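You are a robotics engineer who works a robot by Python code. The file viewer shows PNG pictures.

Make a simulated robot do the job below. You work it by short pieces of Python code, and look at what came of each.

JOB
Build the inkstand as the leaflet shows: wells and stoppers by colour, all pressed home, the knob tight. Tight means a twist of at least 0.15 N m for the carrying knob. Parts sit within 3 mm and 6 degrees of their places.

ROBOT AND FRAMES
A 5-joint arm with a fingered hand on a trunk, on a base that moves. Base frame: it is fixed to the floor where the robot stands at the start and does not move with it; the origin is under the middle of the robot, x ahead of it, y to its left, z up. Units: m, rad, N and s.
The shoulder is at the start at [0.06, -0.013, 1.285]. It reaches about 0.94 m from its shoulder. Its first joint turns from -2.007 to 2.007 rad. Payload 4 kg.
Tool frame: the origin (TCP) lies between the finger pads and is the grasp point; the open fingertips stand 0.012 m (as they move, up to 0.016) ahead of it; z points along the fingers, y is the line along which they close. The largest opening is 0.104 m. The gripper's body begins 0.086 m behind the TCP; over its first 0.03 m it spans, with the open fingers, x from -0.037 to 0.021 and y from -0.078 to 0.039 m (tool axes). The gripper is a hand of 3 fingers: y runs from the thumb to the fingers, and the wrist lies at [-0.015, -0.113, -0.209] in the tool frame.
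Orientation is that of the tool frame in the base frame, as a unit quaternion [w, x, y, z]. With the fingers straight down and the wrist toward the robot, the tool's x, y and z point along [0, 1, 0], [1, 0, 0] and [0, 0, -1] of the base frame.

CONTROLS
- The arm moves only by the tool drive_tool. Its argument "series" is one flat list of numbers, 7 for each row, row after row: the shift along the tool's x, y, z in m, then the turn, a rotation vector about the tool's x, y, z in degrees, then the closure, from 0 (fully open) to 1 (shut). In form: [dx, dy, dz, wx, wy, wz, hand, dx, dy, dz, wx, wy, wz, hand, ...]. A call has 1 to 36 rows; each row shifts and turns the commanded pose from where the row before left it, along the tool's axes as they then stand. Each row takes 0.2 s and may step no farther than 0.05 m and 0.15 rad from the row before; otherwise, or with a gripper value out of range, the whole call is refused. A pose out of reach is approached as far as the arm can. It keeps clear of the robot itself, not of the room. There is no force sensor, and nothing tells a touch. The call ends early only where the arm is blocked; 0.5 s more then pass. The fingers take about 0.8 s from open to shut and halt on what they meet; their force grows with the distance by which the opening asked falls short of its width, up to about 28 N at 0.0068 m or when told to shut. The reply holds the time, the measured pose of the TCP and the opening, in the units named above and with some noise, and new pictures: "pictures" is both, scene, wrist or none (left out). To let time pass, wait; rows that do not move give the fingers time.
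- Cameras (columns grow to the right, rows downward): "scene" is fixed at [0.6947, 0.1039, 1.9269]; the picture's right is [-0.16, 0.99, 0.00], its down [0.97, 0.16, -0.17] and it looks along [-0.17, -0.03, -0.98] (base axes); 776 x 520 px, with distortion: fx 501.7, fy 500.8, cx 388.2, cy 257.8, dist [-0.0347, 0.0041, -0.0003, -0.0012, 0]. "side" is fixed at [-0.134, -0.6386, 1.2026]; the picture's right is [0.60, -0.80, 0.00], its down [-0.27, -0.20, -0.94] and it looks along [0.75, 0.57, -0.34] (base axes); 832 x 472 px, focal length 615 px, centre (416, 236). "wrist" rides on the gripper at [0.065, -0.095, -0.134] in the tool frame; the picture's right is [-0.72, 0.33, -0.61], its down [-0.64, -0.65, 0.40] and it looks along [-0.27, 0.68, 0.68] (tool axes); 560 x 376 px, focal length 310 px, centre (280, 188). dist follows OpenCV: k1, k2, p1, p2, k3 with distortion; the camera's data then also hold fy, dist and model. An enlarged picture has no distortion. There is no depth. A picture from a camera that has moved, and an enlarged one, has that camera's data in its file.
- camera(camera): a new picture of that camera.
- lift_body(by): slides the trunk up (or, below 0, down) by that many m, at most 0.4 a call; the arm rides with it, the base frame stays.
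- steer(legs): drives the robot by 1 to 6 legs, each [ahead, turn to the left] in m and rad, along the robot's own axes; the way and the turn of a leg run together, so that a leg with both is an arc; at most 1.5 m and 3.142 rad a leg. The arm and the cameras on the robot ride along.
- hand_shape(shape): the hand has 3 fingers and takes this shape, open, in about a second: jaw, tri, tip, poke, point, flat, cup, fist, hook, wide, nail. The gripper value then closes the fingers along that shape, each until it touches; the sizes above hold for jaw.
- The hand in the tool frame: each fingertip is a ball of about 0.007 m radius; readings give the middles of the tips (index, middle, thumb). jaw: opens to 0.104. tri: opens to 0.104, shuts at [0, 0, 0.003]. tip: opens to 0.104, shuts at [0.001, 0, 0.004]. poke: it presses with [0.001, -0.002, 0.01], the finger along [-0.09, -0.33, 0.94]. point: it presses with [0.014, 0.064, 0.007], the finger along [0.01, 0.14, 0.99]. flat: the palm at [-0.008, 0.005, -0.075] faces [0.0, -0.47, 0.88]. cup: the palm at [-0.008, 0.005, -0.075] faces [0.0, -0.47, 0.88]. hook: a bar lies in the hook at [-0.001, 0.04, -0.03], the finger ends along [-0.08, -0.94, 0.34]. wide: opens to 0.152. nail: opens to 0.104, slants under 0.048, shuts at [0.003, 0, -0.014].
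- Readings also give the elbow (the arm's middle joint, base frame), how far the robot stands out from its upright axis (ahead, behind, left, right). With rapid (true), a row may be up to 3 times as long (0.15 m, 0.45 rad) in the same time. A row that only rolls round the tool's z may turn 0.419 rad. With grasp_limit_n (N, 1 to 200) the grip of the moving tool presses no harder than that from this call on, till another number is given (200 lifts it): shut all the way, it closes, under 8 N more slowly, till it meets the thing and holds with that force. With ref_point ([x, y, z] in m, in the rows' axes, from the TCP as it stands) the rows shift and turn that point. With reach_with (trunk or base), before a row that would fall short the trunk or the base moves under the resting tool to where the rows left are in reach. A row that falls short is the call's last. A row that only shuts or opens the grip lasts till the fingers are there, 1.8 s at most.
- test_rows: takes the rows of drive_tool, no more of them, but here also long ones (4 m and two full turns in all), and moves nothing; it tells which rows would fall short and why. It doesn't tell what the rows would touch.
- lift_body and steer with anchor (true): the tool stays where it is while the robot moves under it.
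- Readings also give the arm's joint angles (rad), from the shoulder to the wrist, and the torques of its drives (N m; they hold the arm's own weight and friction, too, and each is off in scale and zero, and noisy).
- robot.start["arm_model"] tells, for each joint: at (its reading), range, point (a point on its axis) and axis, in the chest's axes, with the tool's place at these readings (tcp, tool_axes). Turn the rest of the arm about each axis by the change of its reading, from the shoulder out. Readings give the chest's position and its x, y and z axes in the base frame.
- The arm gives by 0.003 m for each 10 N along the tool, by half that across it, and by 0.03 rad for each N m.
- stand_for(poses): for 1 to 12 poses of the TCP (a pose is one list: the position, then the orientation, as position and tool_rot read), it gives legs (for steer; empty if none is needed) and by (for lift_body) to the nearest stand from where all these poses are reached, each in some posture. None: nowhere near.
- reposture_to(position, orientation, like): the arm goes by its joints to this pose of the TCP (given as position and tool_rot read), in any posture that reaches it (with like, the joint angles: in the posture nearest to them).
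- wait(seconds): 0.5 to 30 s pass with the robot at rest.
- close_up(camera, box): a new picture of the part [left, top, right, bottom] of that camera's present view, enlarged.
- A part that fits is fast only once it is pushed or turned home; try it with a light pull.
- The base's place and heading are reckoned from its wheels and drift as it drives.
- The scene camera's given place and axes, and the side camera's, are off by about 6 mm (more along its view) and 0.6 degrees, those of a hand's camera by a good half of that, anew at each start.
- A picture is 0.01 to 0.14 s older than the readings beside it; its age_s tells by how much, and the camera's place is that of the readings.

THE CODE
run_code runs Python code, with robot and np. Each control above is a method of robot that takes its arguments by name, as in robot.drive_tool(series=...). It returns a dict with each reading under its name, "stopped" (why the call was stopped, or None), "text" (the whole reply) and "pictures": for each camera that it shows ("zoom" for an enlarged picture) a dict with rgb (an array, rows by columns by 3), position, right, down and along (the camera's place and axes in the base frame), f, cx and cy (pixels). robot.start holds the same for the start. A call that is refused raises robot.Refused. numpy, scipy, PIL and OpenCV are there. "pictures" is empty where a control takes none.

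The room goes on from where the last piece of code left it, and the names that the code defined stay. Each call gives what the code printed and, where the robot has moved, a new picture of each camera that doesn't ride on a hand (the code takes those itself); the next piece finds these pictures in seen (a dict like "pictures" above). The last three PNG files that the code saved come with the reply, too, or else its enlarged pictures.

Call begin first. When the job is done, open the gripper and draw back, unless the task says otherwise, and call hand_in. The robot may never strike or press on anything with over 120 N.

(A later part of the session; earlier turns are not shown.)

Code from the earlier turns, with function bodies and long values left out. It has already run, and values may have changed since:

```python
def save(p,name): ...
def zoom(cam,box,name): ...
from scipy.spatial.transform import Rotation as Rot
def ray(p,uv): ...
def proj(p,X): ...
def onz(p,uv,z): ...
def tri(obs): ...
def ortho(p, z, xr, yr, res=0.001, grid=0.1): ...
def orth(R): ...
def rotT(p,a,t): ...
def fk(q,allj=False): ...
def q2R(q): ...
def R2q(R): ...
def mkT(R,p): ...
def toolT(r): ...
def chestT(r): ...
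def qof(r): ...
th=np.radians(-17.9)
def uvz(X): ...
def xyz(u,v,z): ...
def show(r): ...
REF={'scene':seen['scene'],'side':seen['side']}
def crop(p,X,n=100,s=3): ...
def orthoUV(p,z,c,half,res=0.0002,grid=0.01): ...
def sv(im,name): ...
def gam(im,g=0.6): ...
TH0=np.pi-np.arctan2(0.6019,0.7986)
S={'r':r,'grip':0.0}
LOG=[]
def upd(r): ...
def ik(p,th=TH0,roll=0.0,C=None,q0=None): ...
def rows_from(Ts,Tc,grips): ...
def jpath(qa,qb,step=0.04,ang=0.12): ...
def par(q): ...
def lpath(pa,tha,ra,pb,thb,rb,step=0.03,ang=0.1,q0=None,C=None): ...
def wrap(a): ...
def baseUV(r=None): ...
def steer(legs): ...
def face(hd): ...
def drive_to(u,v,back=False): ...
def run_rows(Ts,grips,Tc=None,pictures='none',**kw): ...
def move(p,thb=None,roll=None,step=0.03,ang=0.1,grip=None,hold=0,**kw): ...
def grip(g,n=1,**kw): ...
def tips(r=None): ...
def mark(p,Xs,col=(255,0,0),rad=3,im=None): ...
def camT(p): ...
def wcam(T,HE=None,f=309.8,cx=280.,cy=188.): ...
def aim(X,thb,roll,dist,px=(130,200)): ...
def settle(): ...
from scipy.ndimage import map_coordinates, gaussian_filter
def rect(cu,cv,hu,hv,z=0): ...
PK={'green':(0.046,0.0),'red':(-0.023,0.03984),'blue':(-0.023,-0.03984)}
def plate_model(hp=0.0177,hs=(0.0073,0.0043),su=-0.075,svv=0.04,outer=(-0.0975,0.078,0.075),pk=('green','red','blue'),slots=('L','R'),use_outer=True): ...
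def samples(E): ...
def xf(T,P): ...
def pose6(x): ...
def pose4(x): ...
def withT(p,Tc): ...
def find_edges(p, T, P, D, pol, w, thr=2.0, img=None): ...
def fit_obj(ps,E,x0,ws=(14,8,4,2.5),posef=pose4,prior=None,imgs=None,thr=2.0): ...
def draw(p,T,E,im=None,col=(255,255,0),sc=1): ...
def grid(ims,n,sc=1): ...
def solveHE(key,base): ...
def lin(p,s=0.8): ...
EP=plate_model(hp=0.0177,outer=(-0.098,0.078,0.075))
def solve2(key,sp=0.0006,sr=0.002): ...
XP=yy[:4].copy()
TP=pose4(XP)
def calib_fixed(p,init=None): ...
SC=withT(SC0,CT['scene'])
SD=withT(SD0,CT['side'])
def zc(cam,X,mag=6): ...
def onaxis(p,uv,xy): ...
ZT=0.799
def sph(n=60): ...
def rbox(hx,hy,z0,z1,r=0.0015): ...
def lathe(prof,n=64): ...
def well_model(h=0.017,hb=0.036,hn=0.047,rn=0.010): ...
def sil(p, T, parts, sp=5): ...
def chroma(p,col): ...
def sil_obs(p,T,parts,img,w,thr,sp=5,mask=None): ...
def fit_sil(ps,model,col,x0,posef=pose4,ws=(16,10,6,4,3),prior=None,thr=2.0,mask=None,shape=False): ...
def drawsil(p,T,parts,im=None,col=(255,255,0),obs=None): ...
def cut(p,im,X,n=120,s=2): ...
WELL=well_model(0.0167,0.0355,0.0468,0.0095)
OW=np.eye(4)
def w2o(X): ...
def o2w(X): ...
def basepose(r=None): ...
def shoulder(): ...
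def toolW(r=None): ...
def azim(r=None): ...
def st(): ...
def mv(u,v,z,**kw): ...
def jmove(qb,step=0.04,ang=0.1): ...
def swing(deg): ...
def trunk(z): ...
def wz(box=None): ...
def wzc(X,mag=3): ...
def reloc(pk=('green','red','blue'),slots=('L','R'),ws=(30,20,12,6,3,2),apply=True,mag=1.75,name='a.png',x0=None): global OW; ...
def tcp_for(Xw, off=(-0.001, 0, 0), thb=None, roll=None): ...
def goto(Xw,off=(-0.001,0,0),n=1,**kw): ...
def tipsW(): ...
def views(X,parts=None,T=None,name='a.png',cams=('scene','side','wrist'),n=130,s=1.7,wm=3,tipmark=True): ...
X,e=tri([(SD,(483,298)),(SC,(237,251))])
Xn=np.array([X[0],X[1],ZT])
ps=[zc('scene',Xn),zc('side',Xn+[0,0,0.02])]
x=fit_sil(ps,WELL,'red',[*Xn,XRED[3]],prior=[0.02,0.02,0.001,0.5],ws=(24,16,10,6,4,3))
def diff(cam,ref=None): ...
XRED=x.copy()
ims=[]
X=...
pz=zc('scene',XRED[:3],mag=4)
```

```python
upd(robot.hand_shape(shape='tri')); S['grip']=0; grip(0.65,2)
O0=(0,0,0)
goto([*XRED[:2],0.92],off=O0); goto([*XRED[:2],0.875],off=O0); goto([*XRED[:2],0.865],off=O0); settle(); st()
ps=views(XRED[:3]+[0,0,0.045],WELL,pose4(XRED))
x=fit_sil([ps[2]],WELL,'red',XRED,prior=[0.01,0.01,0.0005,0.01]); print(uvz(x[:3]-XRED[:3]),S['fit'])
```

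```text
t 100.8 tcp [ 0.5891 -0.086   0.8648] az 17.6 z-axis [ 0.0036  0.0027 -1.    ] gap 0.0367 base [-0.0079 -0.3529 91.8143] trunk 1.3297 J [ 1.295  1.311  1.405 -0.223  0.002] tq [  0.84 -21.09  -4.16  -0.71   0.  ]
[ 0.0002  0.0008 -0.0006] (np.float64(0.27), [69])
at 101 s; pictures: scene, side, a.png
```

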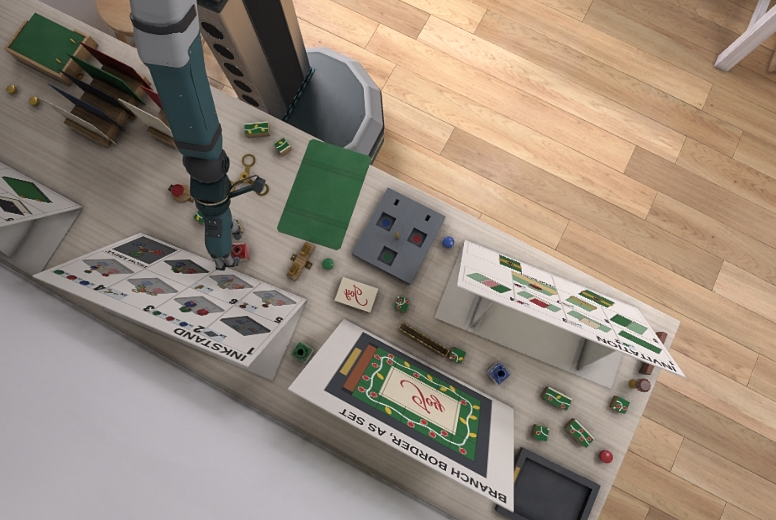

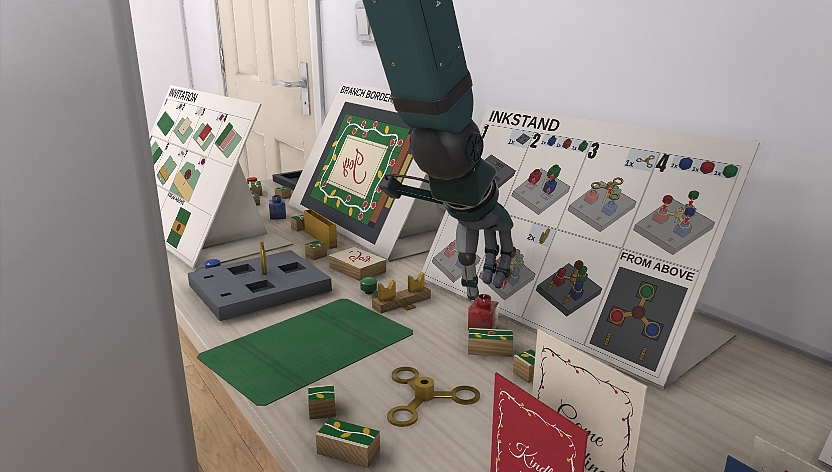

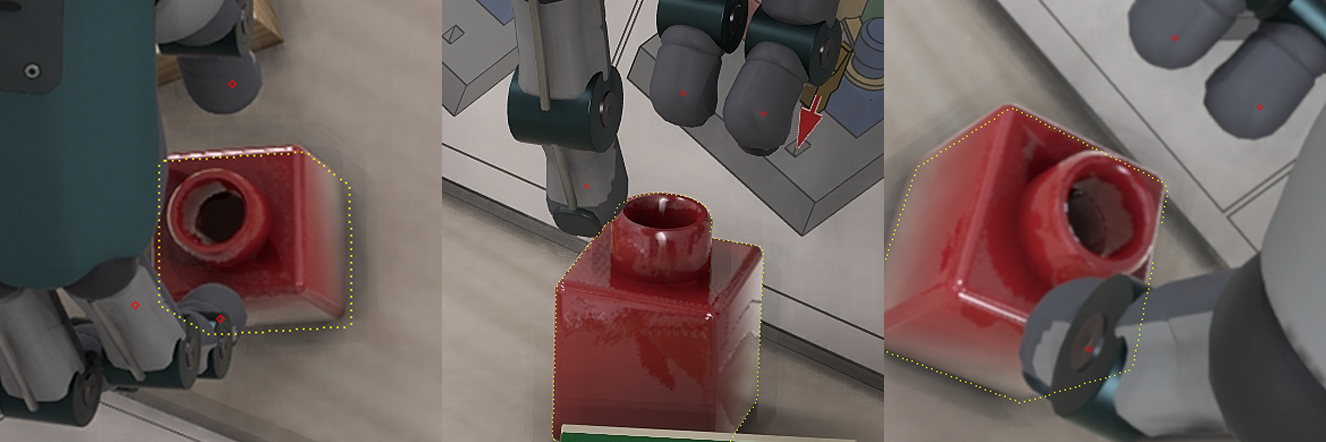

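```python
def rel(du=0,dv=0,dz=0,dth=0,droll=0,step=0.02,grip=None,hold=0,**kw):
    r=S['r']; C=chestT(r); p=np.array(r['position']); d=np.linalg.inv(OW)[:3,:3]@xyz(du,dv,dz)
    tha,ra=S['th'],S['roll']; qa,_=ik(p,tha,ra,q0=qof(r))
    qs=lpath(p,tha,ra,p+d,tha+np.radians(dth),ra+np.radians(droll),step=step,q0=qa)
    S['th']+=np.radians(dth); S['roll']+=np.radians(droll)
    Ts=[C@fk(q) for q in qs]; Ts+=[Ts[-1]]*hold
    return run_rows(Ts,[S['grip'] if grip is None else grip]*len(Ts),Tc=C@fk(qa),**kw)
t=uvz(toolW()[:3,3]); g=uvz(XRED[:3])
rel(g[0]-t[0]-0.0005,g[1]-t[1],0.8475-t[2],step=0.006); settle(); st()
ps=views(XRED[:3]+[0,0,0.042],None,None)
```

```text
t 102.3 tcp [ 0.5901 -0.0897  0.8471] az 17.5 z-axis [ 0.0063 -0.0009 -1.    ] gap 0.0367 base [-0.008  -0.3528 91.8143] trunk 1.3297 J [ 1.3    1.36   1.361 -0.23  -0.002] tq [  0.66 -21.05  -4.14  -0.69   0.04]
at 102 s; pictures: scene, side, a.png
```

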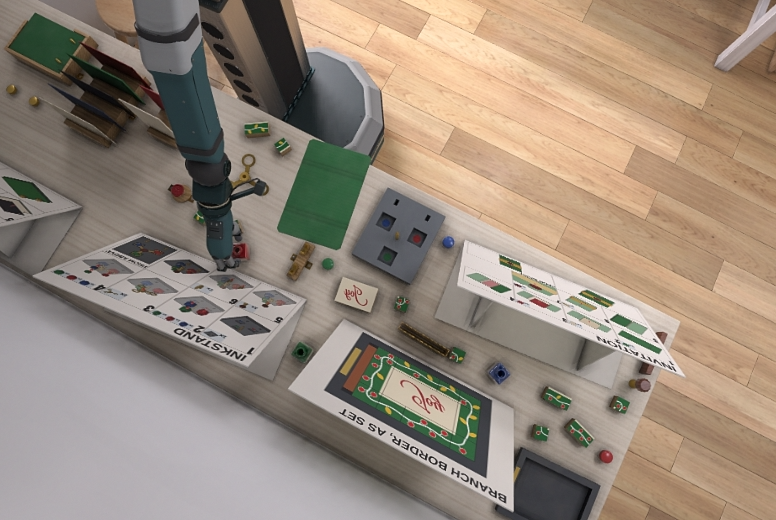

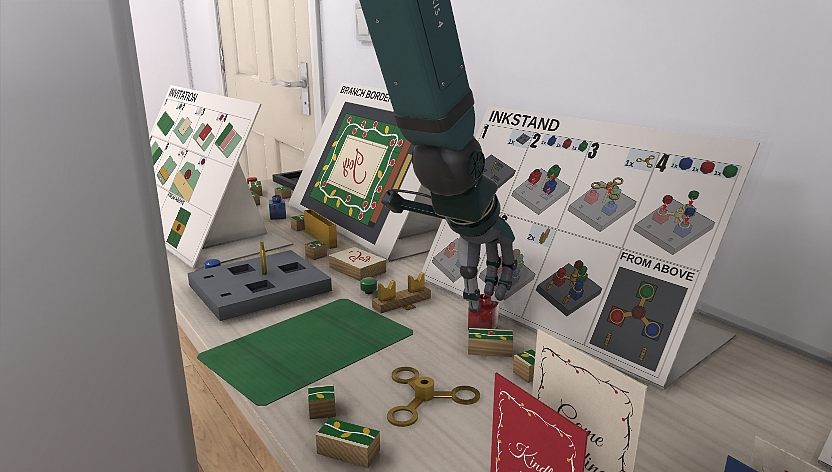

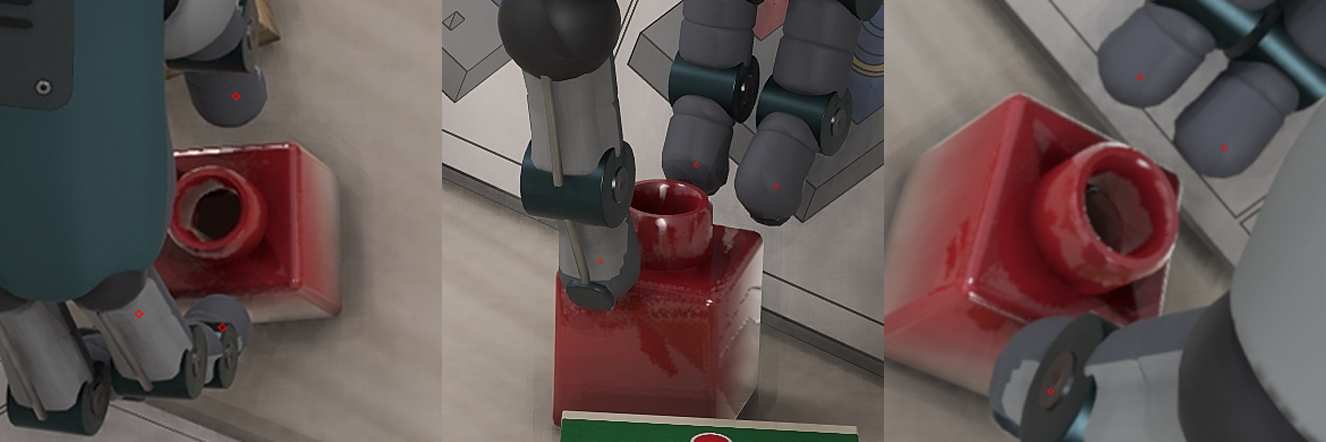

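```python
rel(0,0.0035,-0.0005); settle(); st()
r=grip(1.0,1,grasp_limit_n=7); settle(); st(); print(S['r']['fingertips'])
ps=views(XRED[:3]+[0,0,0.042],None,None)
```

```text
t 103.3 tcp [ 0.5904 -0.0878  0.8465] az 17.5 z-axis [ 0.0045  0.0045 -1.    ] gap 0.0367 base [-0.008  -0.3528 91.8143] trunk 1.3297 J [ 1.295  1.361  1.353 -0.225  0.002] tq [  0.96 -20.9   -4.12  -0.72  -0.01]
t 105.7 tcp [ 0.5903 -0.0878  0.8466] az 17.5 z-axis [ 0.0045  0.0045 -1.    ] gap 0.0172 base [-0.0081 -0.3528 91.8143] trunk 1.3297 J [ 1.295  1.363  1.353 -0.225  0.002] tq [  0.89 -20.85  -4.05  -0.74   0.01]
[[0.0084, 0.013, 0.0041], [-0.0094, 0.0186, 0.0034], [-0.0002, -0.0143, 0.0026]]
at 106 s; pictures: scene, side, a.png
```

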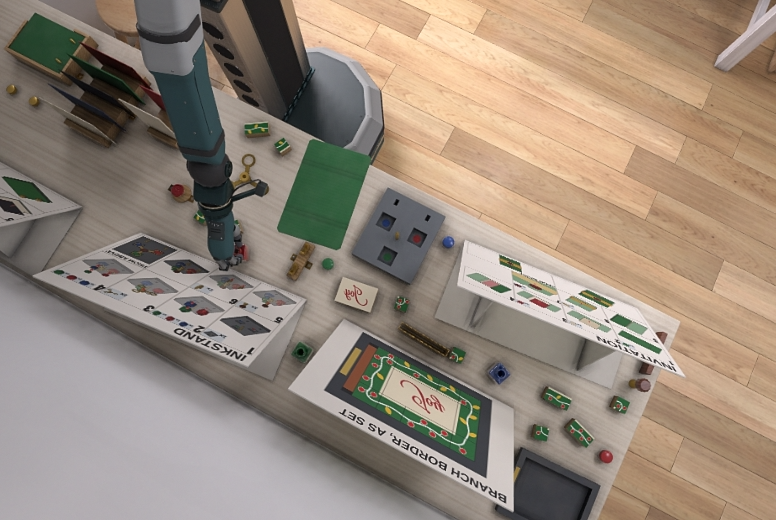

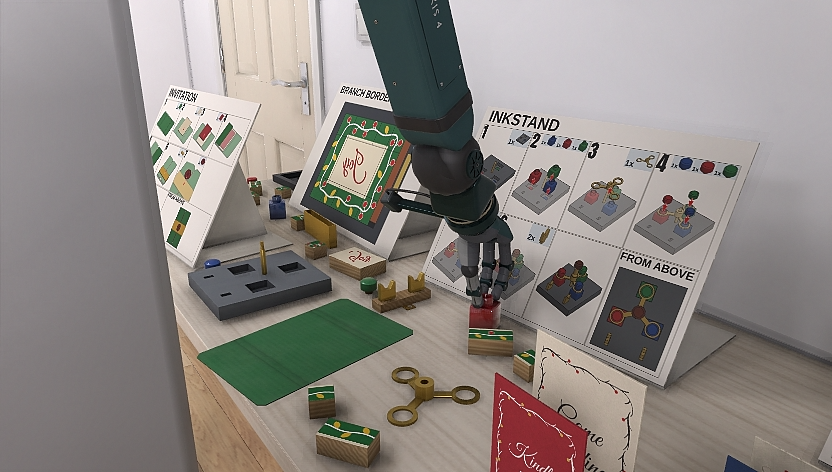

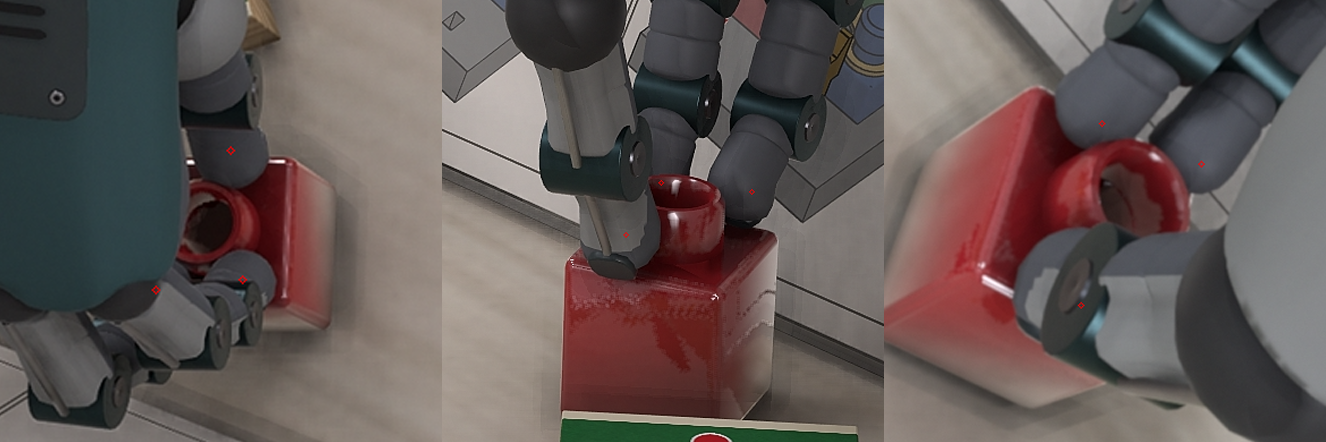

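```python
rel(0,0,0.025,step=0.006); settle(); st(); print(S['r']['fingertips'])
def posew(x): return mkT(Rot.from_rotvec([x[4],x[5],0]).as_matrix()@Rot.from_rotvec([0,0,x[3]]).as_matrix(),x[:3])
def ptop(x,h): # pose whose origin x[:3] is at height h in the part
    return posew(x)@mkT(np.eye(3),[0,0,-h])
def showfit(ps,T,parts,X,name='a.png',n=150,s=1.5):
    ims=[]
    for p,o in zip(ps,S['obs']):
        sc=p['f']/np.linalg.norm(X-p['position'])/2700
        ims.append(cut(p,drawsil(p,T,parts,obs=o),X,n*sc,s/sc))
    sv(grid(ims,len(ims)),name)
def tiltdeg(T): z=uvz(T[:3,2]); return np.degrees(z[:2]).round(2)
def yawdeg(T): return np.degrees(wrap(np.arctan2(T[1,0],T[0,0])-th))
X=XRED[:3]+[0,0,0.045]
ps=[zc('scene',X),zc('side',X),wzc(X,2.2)]
x=fit_sil(ps,WELL,'red',[*(XRED[:3]+[0,-0.002,0.025]),XRED[3],0,0],posef=posew,prior=[0.01,0.01,0.01,0.3,0.2,0.2],ws=(24,16,10,6,4,3)); Tw=posew(x)
print(uvz(x[:3]),yawdeg(Tw),tiltdeg(Tw),S['fit']); showfit(ps,Tw,WELL,X)
```

```text
t 107.7 tcp [ 0.5904 -0.0859  0.8725] az 17.5 z-axis [ 0.0054  0.0018 -1.    ] gap 0.0143 base [-0.0078 -0.3528 91.8143] trunk 1.3297 J [ 1.295  1.293  1.412 -0.215  0.002] tq [  0.76 -21.25  -4.74  -0.82   0.03]
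[[0.0081, 0.0117, 0.003], [-0.0093, 0.0175, 0.0037], [0.0002, -0.0132, 0.0039]]
[ 0.5939 -0.0843  0.8236] 26.95279857563388 [ 0.37 -4.42] (np.float64(0.5), [12, 97, 67])
at 108 s; pictures: scene, side, a.png
```

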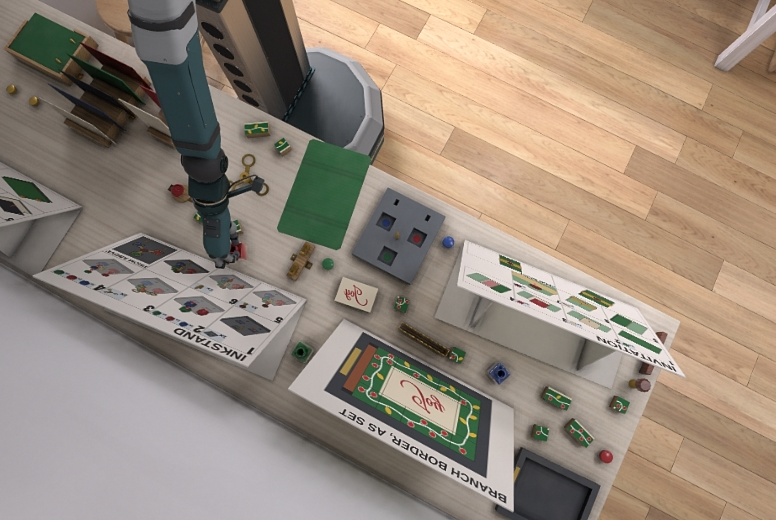

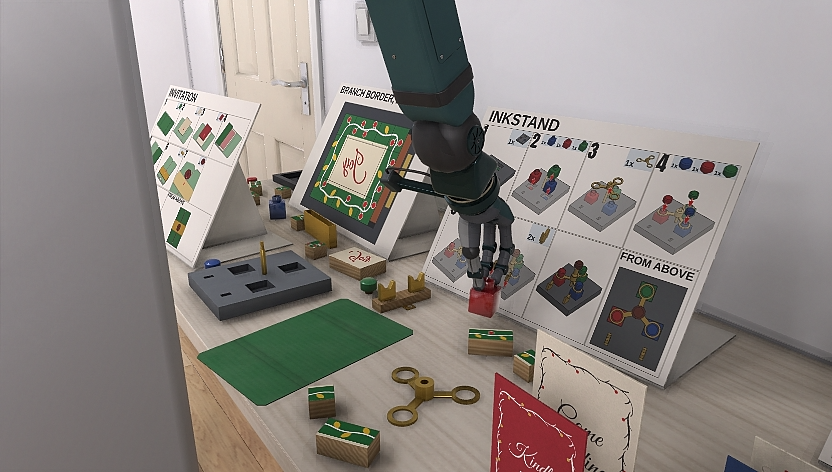

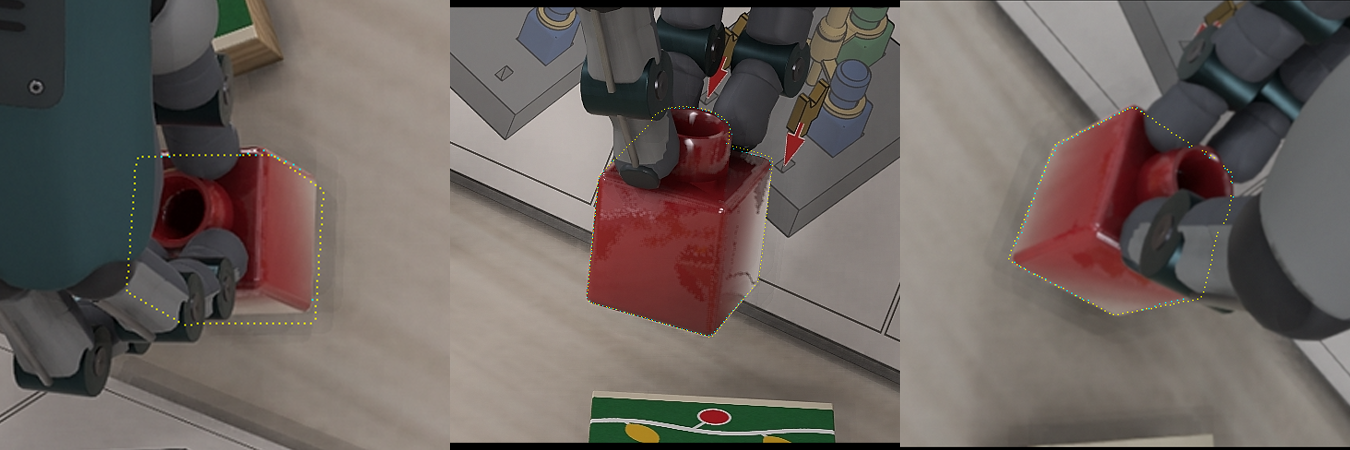

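```python
def relpath(wps,grips=None,**kw):
    # wps: list of cumulative (du,dv,dz[,dth,droll]) one per row
    r=S['r']; C=chestT(r); p=np.array(r['position']); tha,ra=S['th'],S['roll']; qa,_=ik(p,tha,ra,q0=qof(r)); q=qa; Ts=[]
    for w in wps:
        w=list(w)+[0,0]; d=np.linalg.inv(OW)[:3,:3]@xyz(*w[:3]); q,ok=ik(p+d,tha+np.radians(w[3]),ra+np.radians(w[4]),q0=q); assert ok,q; Ts.append(C@fk(q))
    S['th']=tha+np.radians(w[3]); S['roll']=ra+np.radians(w[4])
    return run_rows(Ts,grips or [S['grip']]*len(Ts),Tc=C@fk(qa),**kw)
relpath([(-0.015,0.012,-0.005),(-0.03,0.024,-0.012),(-0.04,0.032,-0.018),(-0.04,0.032,-0.022),(-0.04,0.032,-0.0245)]); st(); print(S['r']['fingertips'])
X=xyz(0.552,-0.054,0.83); ps=views(X,None,None)
```

```text
t 109.0 tcp [ 0.5503 -0.0543  0.8483] az 21.9 z-axis [ 0.0053  0.002  -1.    ] gap 0.0143 base [-0.0081 -0.3528 91.8143] trunk 1.3297 J [ 1.223  1.321  1.47  -0.298 -0.002] tq [  1.08 -19.61  -3.84  -0.62  -0.05]
[[0.0081, 0.0117, 0.003], [-0.0089, 0.0166, 0.0031], [0.0002, -0.0132, 0.0039]]
at 109 s; pictures: scene, side, a.png
```

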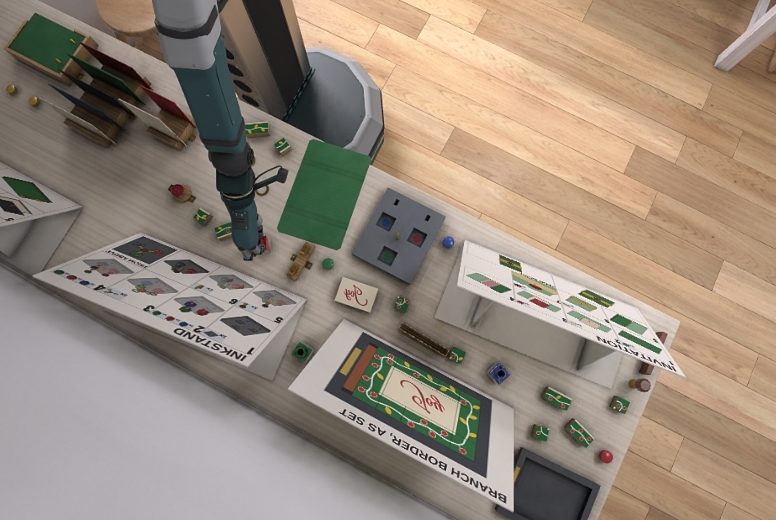

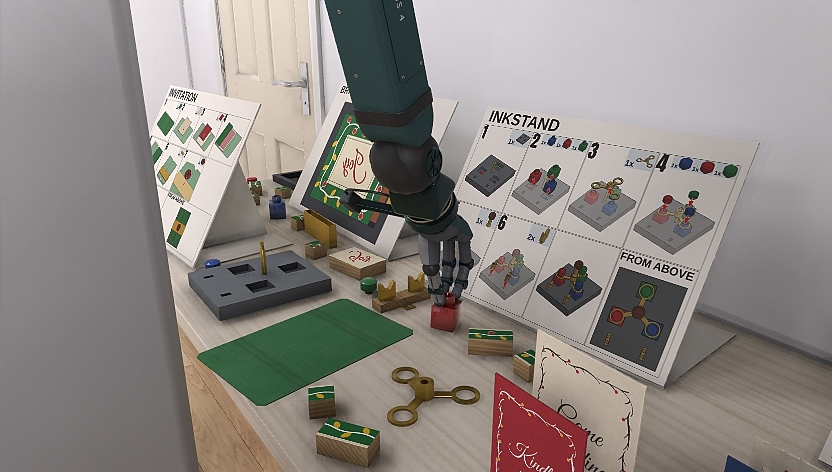

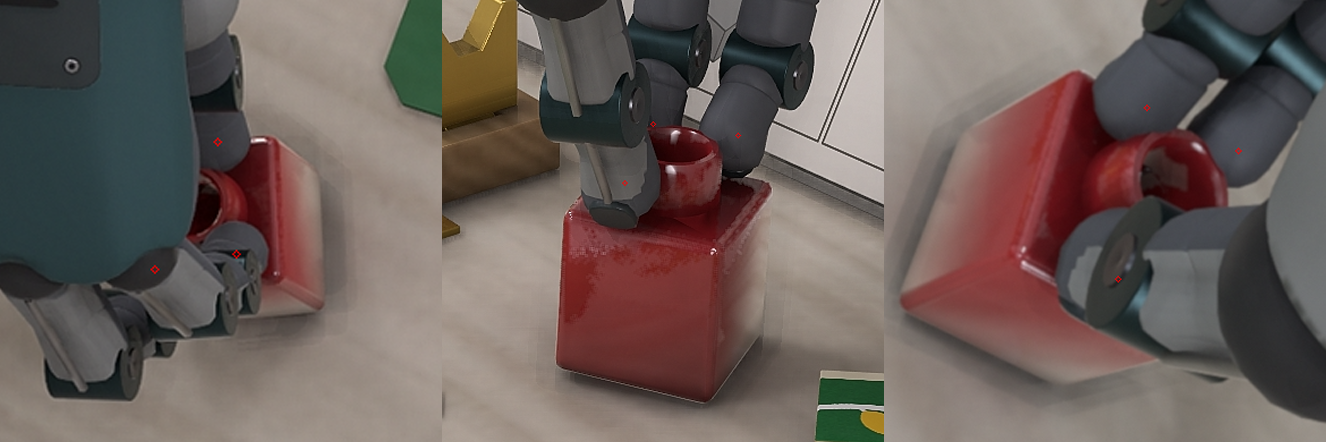

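```python
rel(0,0,-0.001); grip(0.62,2); rel(0,0,0.04); rel(-0.03,0.05,0.02); settle(); st()
X=xyz(0.552,-0.054,ZT); ps=[zc('scene',X),zc('side',X+[0,0,0.02])]
x=fit_sil(ps,WELL,'red',[*X,th+np.radians(31)],prior=[0.02,0.02,0.001,0.5],ws=(24,16,10,6,4,3)); print(uvz(x[:3]),np.degrees(x[3]-th),S['fit']); XRED=x.copy()
showfit(ps,pose4(x),WELL,X+[0,0,0.024],s=2)
sv(gam(orthoUV(ps[0],ZT+0.0355,uvz(x[:3]),0.04)),'b.png')
```

```text
t 113.8 tcp [ 0.5235 -0.0042  0.9055] az 27.3 z-axis [ 0.0011 -0.0026 -1.    ] gap 0.0404 base [-0.0079 -0.3529 91.8143] trunk 1.3297 J [ 1.131  1.166  1.595 -0.265 -0.005] tq [  0.83 -19.83  -4.06  -0.71   0.04]
[ 0.5532 -0.0556  0.8   ] 31.650549341400527 (np.float64(0.44), [28, 117])
at 114 s; pictures: scene, side, a.png, b.png
```

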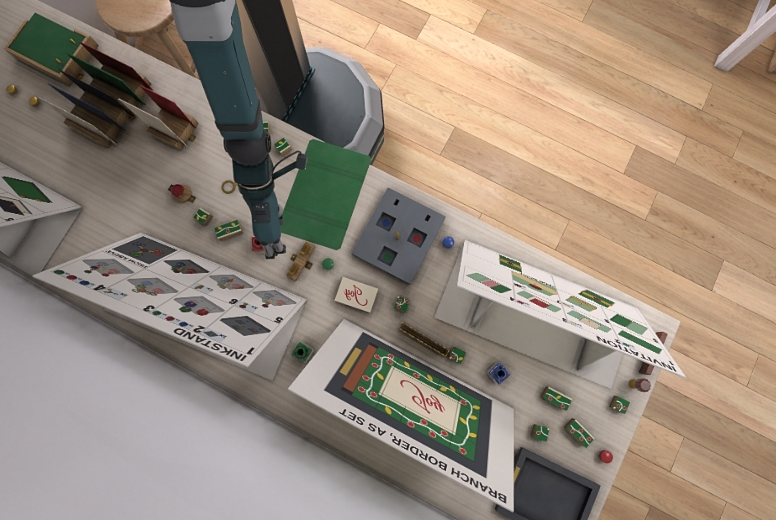

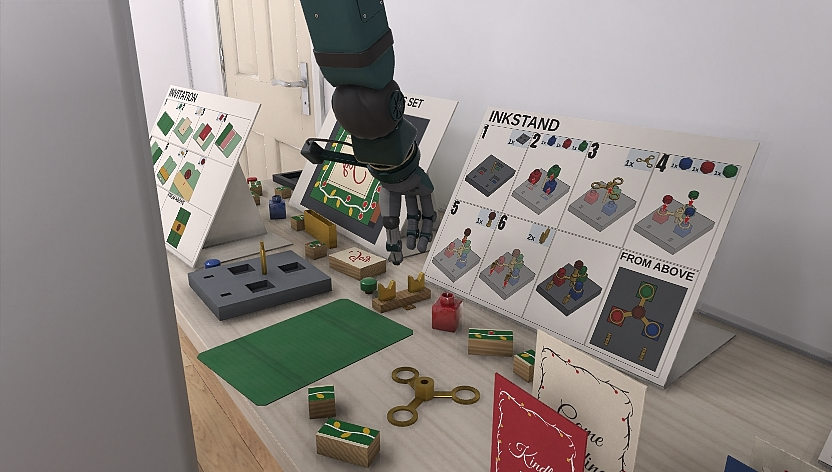

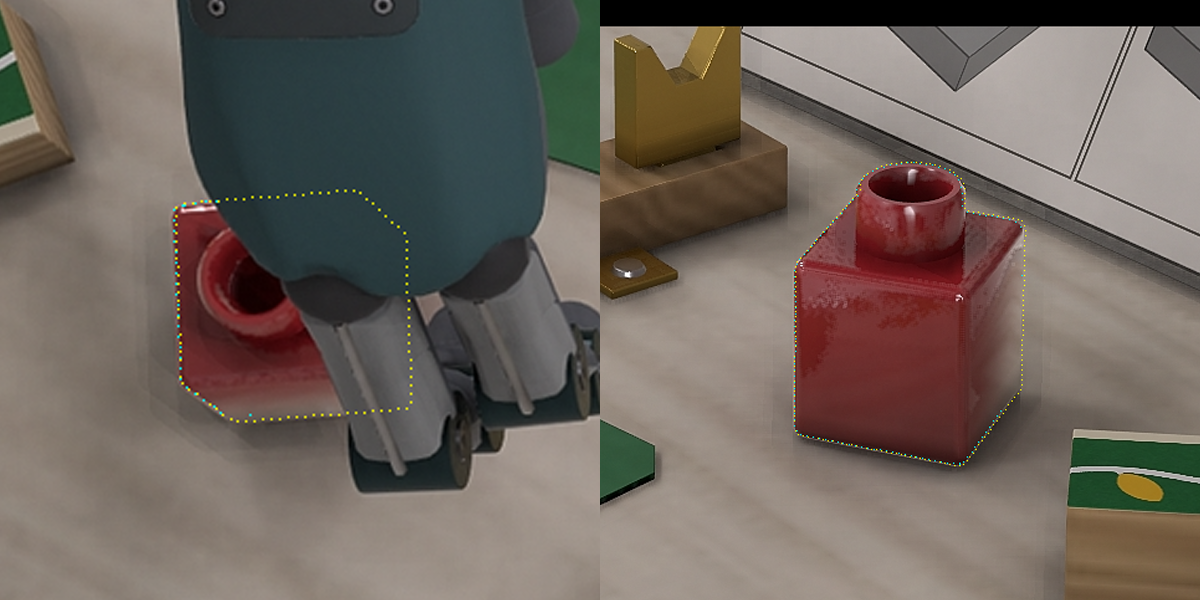

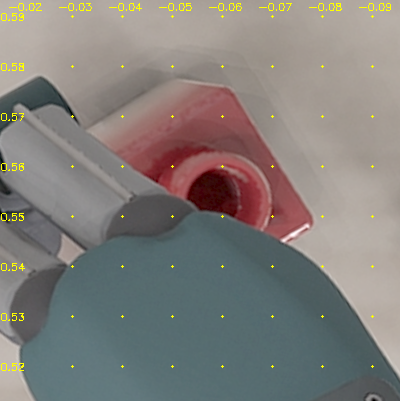

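```python
def over(Xw,z,off=(0,0,0),step=0.01):
    p=o2w(tcp_for([Xw[0],Xw[1],z],off)); d=uvz(p-toolW()[:3,3]); return rel(*d,step=step)
grip(0.45,2)
goto([*XRED[:2],0.89],off=O0); over(XRED,0.868); settle(); st()
p=wzc(XRED[:3]+[0,0,0.025],2.2); x=fit_sil([p],WELL,'red',XRED,prior=[0.01,0.01,0.0005,0.02]); d=uvz(x[:3]-XRED[:3]); print(d,S['fit'])
if np.abs(d).max()<0.003 and S['fit'][1][0]>40:
    over(XRED,0.845); over(XRED,0.829); settle(); st()
ps=views(XRED[:3]+[0,0,0.03],None,None,n=160,s=1.4,wm=2.2)
```

```text
t 117.2 tcp [ 0.5533 -0.0563  0.8676] az 21.5 z-axis [-0.0027 -0.001  -1.    ] gap 0.0556 base [-0.0079 -0.3529 91.8143] trunk 1.3297 J [ 1.229  1.271  1.506 -0.281 -0.002] tq [  0.81 -20.32  -3.66  -0.68   0.02]
[ 0.0018  0.0008 -0.001 ] (np.float64(0.35), [58])
t 119.5 tcp [ 0.5537 -0.055   0.8294] az 21.4 z-axis [-0.0008 -0.0018 -1.    ] gap 0.0556 base [-0.0079 -0.3529 91.8143] trunk 1.3297 J [ 1.229  1.377  1.412 -0.291 -0.002] tq [  1.   -20.6   -3.53  -0.72   0.02]
at 120 s; pictures: scene, side, a.png
```

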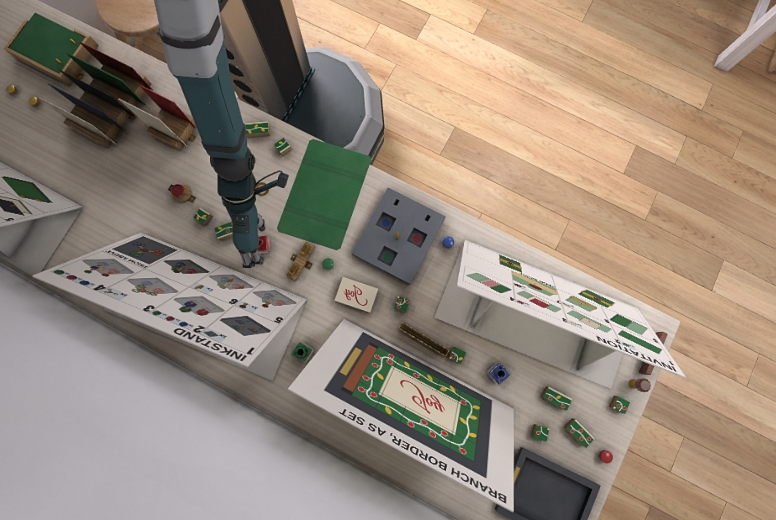

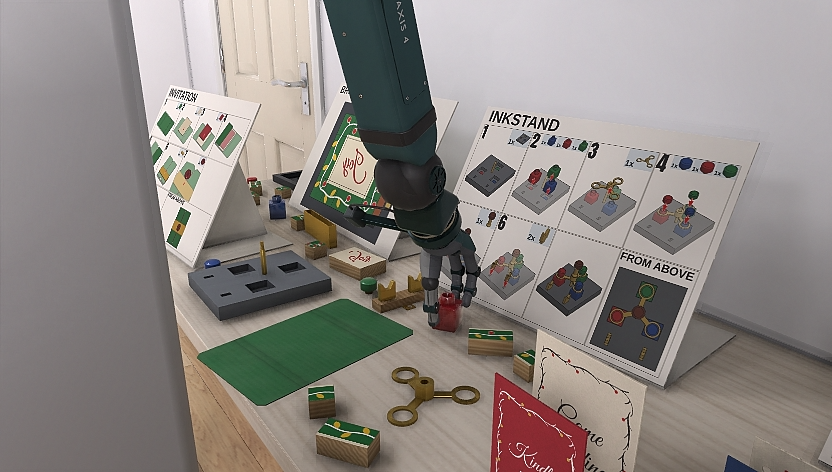

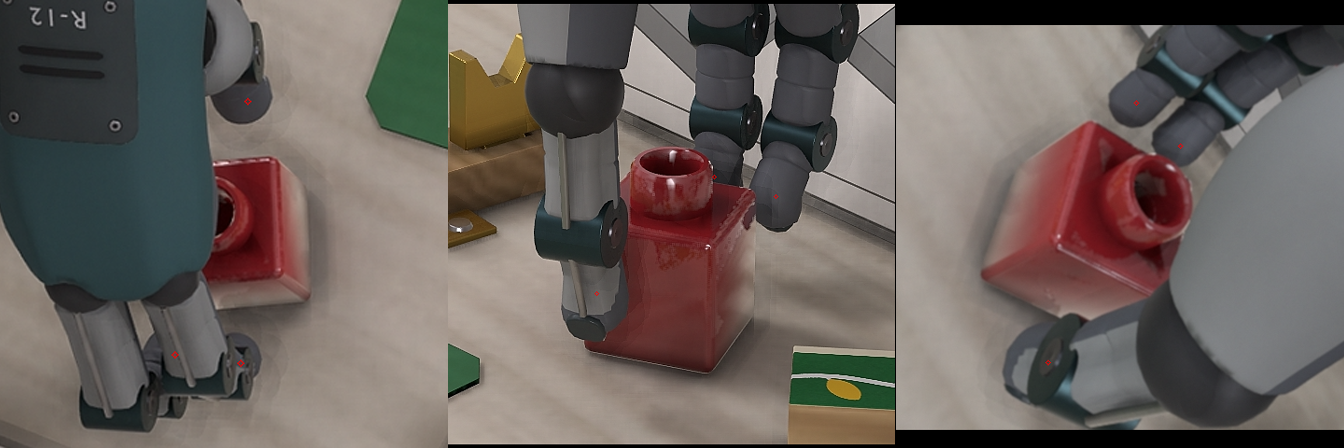

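```python
rel(0.0005,0.001,0)
grip(1.0,1,grasp_limit_n=7); st(); print(S['r']['fingertips'])
grip(1.0,2,grasp_limit_n=20); st(); print(S['r']['fingertips'])
rel(0,0,0.03,step=0.008); settle(); st(); print(S['r']['fingertips'])
X=XRED[:3]+[0,0,0.055]
ps=[zc('scene',X),zc('side',X),wzc(X,2.2)]
x=fit_sil(ps,WELL,'red',[*(XRED[:3]+[0,0,0.03]),XRED[3]-0.1,0,0],posef=posew,prior=[0.01,0.01,0.01,0.3,0.2,0.2],ws=(24,16,10,6,4,3)); Tw=posew(x)
print(uvz(x[:3]),yawdeg(Tw),tiltdeg(Tw),S['fit']); showfit(ps,Tw,WELL,X)
G=np.linalg.inv(toolW())@Tw; print(G)
```

```text
t 121.5 tcp [ 0.5554 -0.0559  0.8293] az 21.4 z-axis [-0.0008 -0.0018 -1.    ] gap 0.031 base [-0.0079 -0.3527 91.8143] trunk 1.3297 J [ 1.229  1.379  1.407 -0.29  -0.002] tq [  0.82 -19.48  -3.88  -0.53   0.04]
[[0.0084, 0.0204, 0.0039], [-0.0095, 0.0239, 0.0045], [0.0, -0.0271, 0.0027]]
t 122.4 tcp [ 0.5552 -0.056   0.829 ] az 21.4 z-axis [-0.0008 -0.0018 -1.    ] gap 0.029 base [-0.008  -0.3528 91.8143] trunk 1.3297 J [ 1.229  1.379  1.407 -0.29  -0.002] tq [  0.98 -20.88  -3.74  -0.78   0.03]
[[0.0082, 0.0198, 0.0039], [-0.0091, 0.0223, 0.0045], [0.0011, -0.0217, 0.0025]]
t 124.2 tcp [ 0.5555 -0.0556  0.8611] az 21.4 z-axis [ 0.001  -0.0027 -1.    ] gap 0.0286 base [-0.0079 -0.3527 91.8143] trunk 1.3297 J [ 1.23   1.295  1.477 -0.274 -0.002] tq [  0.94 -20.53  -4.02  -0.81   0.01]
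[[0.0082, 0.0198, 0.0039], [-0.0091, 0.0223, 0.0045], [-0.0004, -0.0236, 0.003]]
[ 0.5559 -0.0544  0.8304] 28.38764297741667 [-0.3  -1.06] (np.float64(0.5), [20, 110, 60])
[[ 0.1222  0.9923 -0.0181  0.001 ]
 [ 0.9924 -0.1224 -0.0116  0.0007]
 [-0.0137 -0.0166 -0.9998  0.0307]
 [ 0.      0.      0.      1.    ]]
at 124 s; pictures: scene, side, a.png
```

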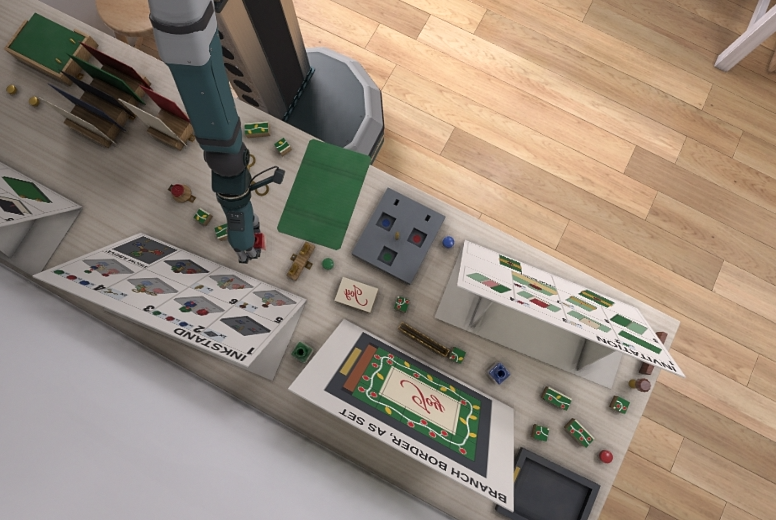

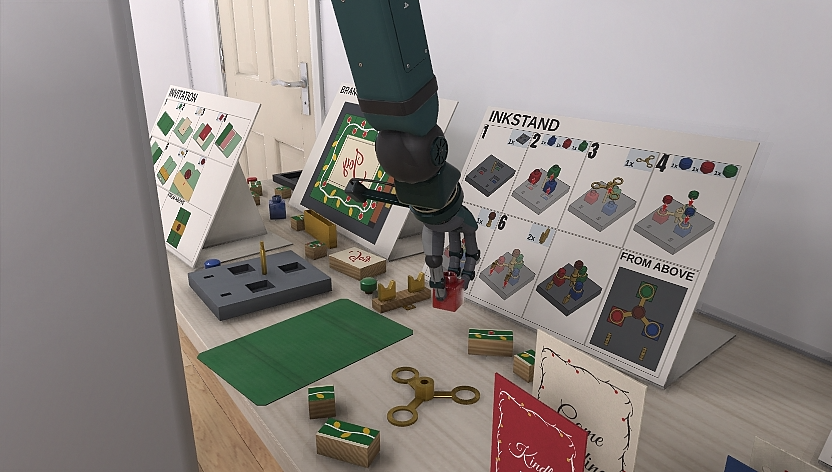

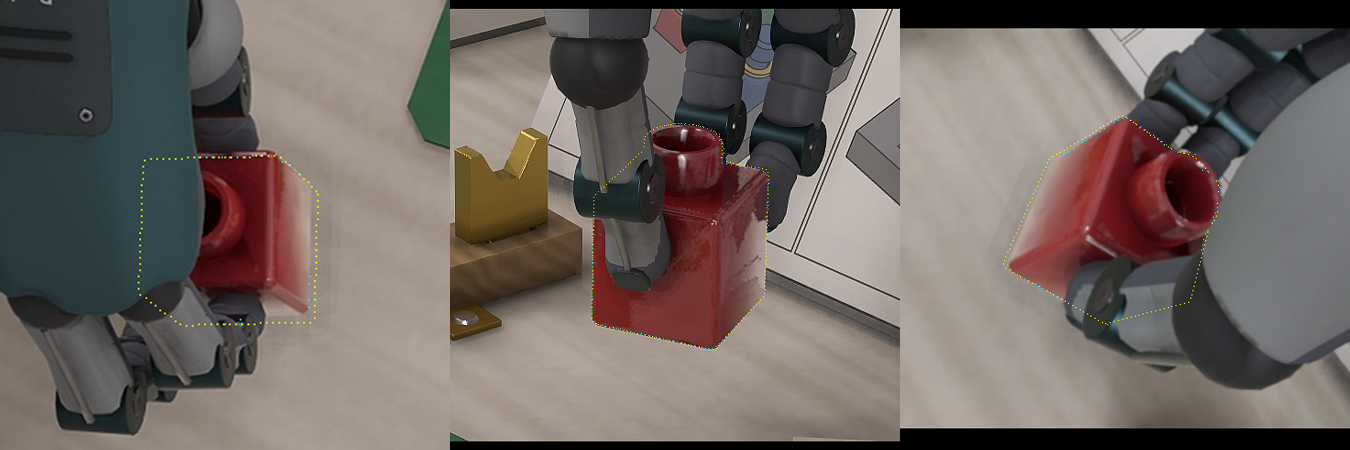

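```python
rel(-0.02,0,0.06); mv(0.42,-0.2,1.0); s=shoulder(); mv(0.385,s[1]-0.03,1.0)
drive_to(-0.008,0.228); st()
mv(0.35,0.16,0.97); settle(); reloc(); st(); print(shoulder())
```

```text
base [-0.0048  0.2156 89.3645]
t 132.7 tcp [0.3884 0.2276 1.003 ] az -8.9 z-axis [ 0.0059 -0.0023 -1.    ] gap 0.0279 base [-0.0048  0.2156 89.3645] trunk 1.3303 J [ 1.719  0.703  2.454 -0.667 -0.005] tq [  0.16 -13.62  -1.44  -0.79   0.07]
plate seen off by [-0.0013  0.0008  0.0002] yaw 0.08 res 0.16 162
t 134.3 tcp [0.3496 0.1599 0.9675] az -20.6 z-axis [ 0.  0. -1.] gap 0.0279 base [-0.0035  0.2152 89.3003] trunk 1.3307 J [ 1.918  0.824  2.468 -0.796  0.   ] tq [  0.93 -14.17  -0.41  -0.79   0.  ]
[-0.0028  0.2752  1.3307]
at 134 s; pictures: scene, side, a.png
```

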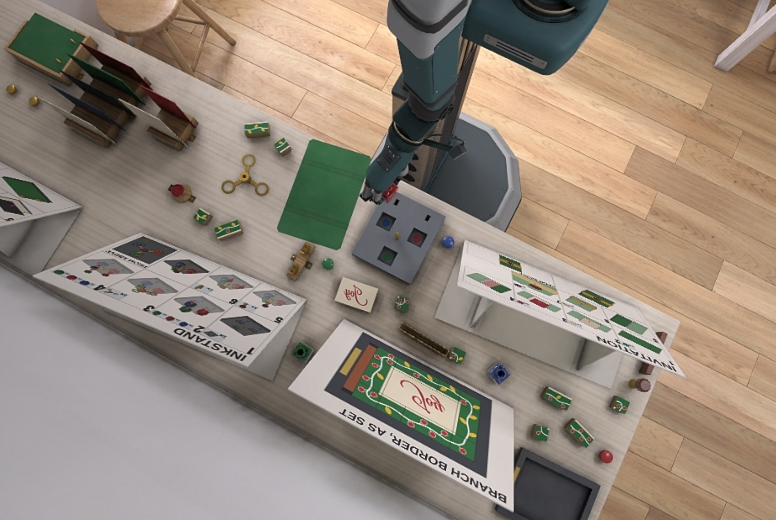

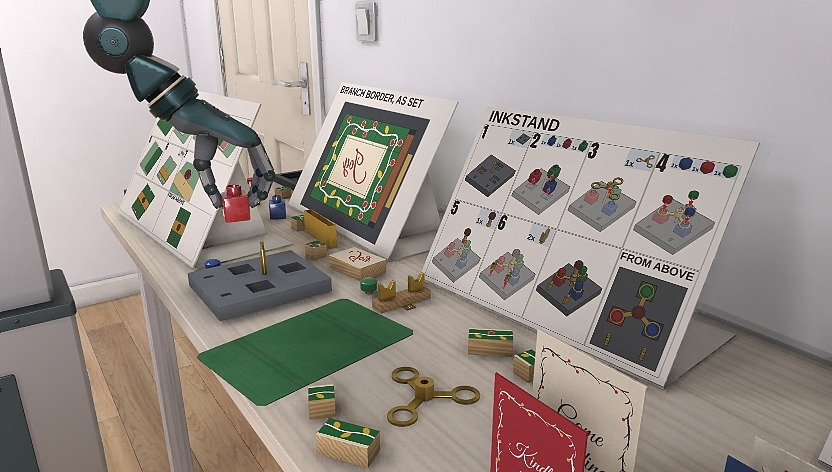

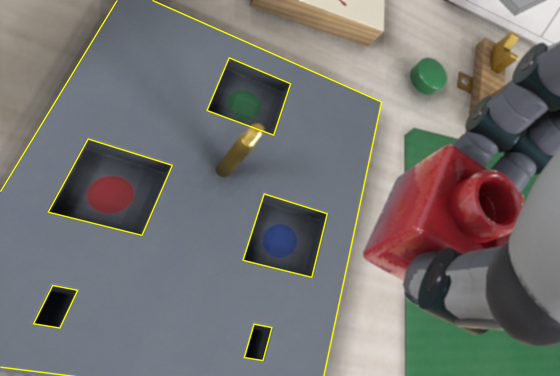

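```python
def PL(u,v,z=0): return xf(TP,np.array([u,v,z]))[0]
def inplate(T):
    D=np.linalg.inv(TP)@T; return D[:3,3], np.degrees(np.arctan2(D[1,0],D[0,0])), np.degrees(D[:2,2])
def wrist_on_plate(p,pk=('green','red','blue'),slots=('L','R'),ws=(8,5,3,2),verbose=True):
    E=plate_model(hp=0.0176,outer=(-0.098,0.078,0.075),pk=pk,slots=slots)
    x,e,n,obs=fit_obj([p],E,XP,ws=ws,imgs=[lin(p)],thr=1.5,prior=[0.002,0.002,0.0005,0.004])
    if verbose: print('wrist sees plate off',uvz(x[:3]-XP[:3]),'%.2f'%np.degrees(x[3]-XP[3]),round(e,2),n)
    return withT(p,TP@np.linalg.inv(pose4(x))@camT(p))
def measure(parts,col,G,hc=0.02,cams=('scene','side','wrist'),wm=2.0,ws=(12,8,5,3),thr=4,pk=('green','red','blue'),slots=('L','R'),prior=(0.005,0.005,0.005,0.1,0.05,0.05),name='a.png',n=150,s=1.5,mask=None):
    T=toolW()@G; X=xf(T,np.array([0,0,hc]))[0]
    ps=[wrist_on_plate(wzc(X,wm),pk,slots) if c=='wrist' else zc(c,X) for c in cams]
    z=T[:3,2]; x0=[*T[:3,3],np.arctan2(T[1,0],T[0,0]),-z[1],z[0]]
    x=fit_sil(ps,parts,col,x0,posef=posew,prior=prior,ws=ws,thr=thr,mask=mask); Tw=posew(x)
    pos,yaw,tilt=inplate(Tw); print('in plate: pos mm',pos*1000,'yaw %.1f'%yaw,'tilt',tilt.round(1),S['fit'])
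    ims=[]
    for p,o in zip(ps,S['obs']):
        sc=p['f']/np.linalg.norm(X-p['position'])/2700
        ims.append(cut(p,draw(p,TP,EP,drawsil(p,Tw,parts,obs=o),col=(0,255,0)),X,n*sc,s/sc))
    sv(grid(ims,len(ims)),name); S['ps']=ps
    return Tw
print(np.array(PK['red'])*1000)
goto(PL(*PK['red'],0.09),off=G[:3,3]); goto(PL(*PK['red'],0.02),off=G[:3,3]); over(PL(*PK['red']),XP[2]+0.006,off=G[:3,3]); settle(); st()
Tw=measure(WELL,'red',G); G=np.linalg.inv(toolW())@Tw
```

```text
[-23.    39.84]
t 138.7 tcp [0.3784 0.25   0.8603] az -6.0 z-axis [ 0.0028  0.0003 -1.    ] gap 0.0275 base [-0.0036  0.2151 89.3003] trunk 1.3307 J [ 1.663  1.194  2.225 -0.927  0.002] tq [  0.84 -15.9    0.65  -0.83   0.02]
wrist sees plate off [ 0.0009 -0.0015  0.0005] 0.01 0.51 66
in plate: pos mm [-23.7087  39.5396   7.372 ] yaw 0.1 tilt [0.3 1.6] (np.float64(0.54), [23, 102, 50])
at 139 s; pictures: scene, side, a.png
```

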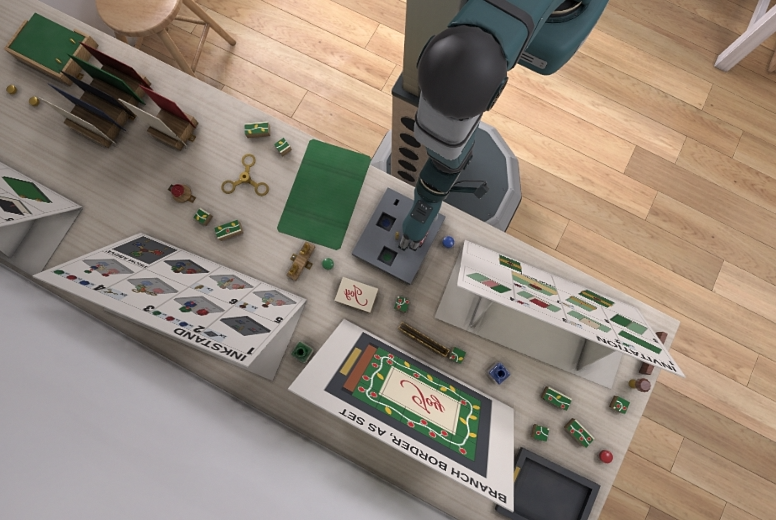

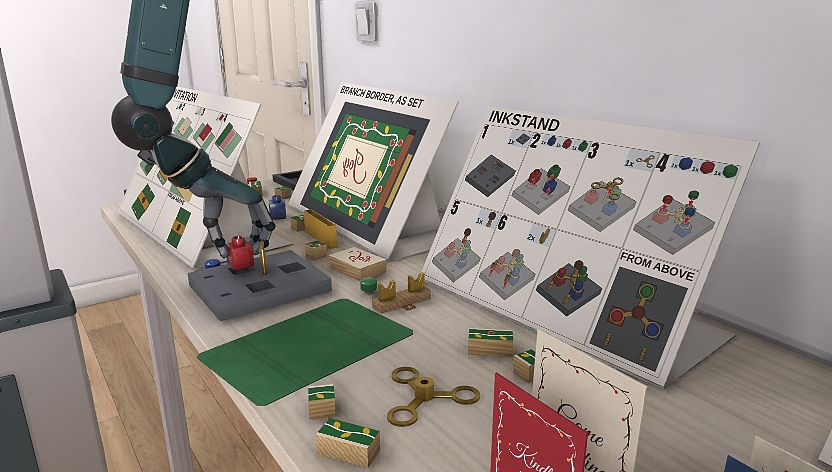

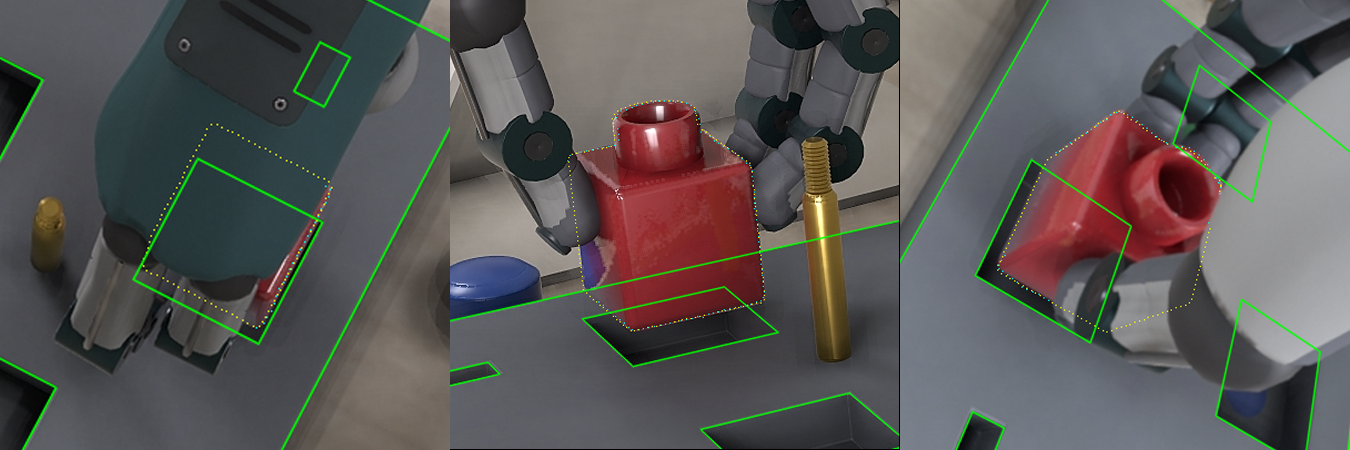

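```python
rel(0.0007,0.0003,-0.0052); settle(); st()
Tw=measure(WELL,'red',G)
```

```text
t 139.8 tcp [0.3793 0.2504 0.8546] az -6.0 z-axis [ 0.0028  0.0003 -1.    ] gap 0.0275 base [-0.0035  0.215  89.3003] trunk 1.3307 J [ 1.663  1.213  2.21  -0.93   0.002] tq [  1.02 -15.92   0.56  -0.84   0.01]
wrist sees plate off [ 0.0011 -0.0015  0.0012] 0.07 0.44 63
in plate: pos mm [-23.1594  39.3763   1.4117] yaw -0.5 tilt [0.4 1.9] (np.float64(0.36), [20, 101, 50])
at 140 s; pictures: scene, side, a.png
```

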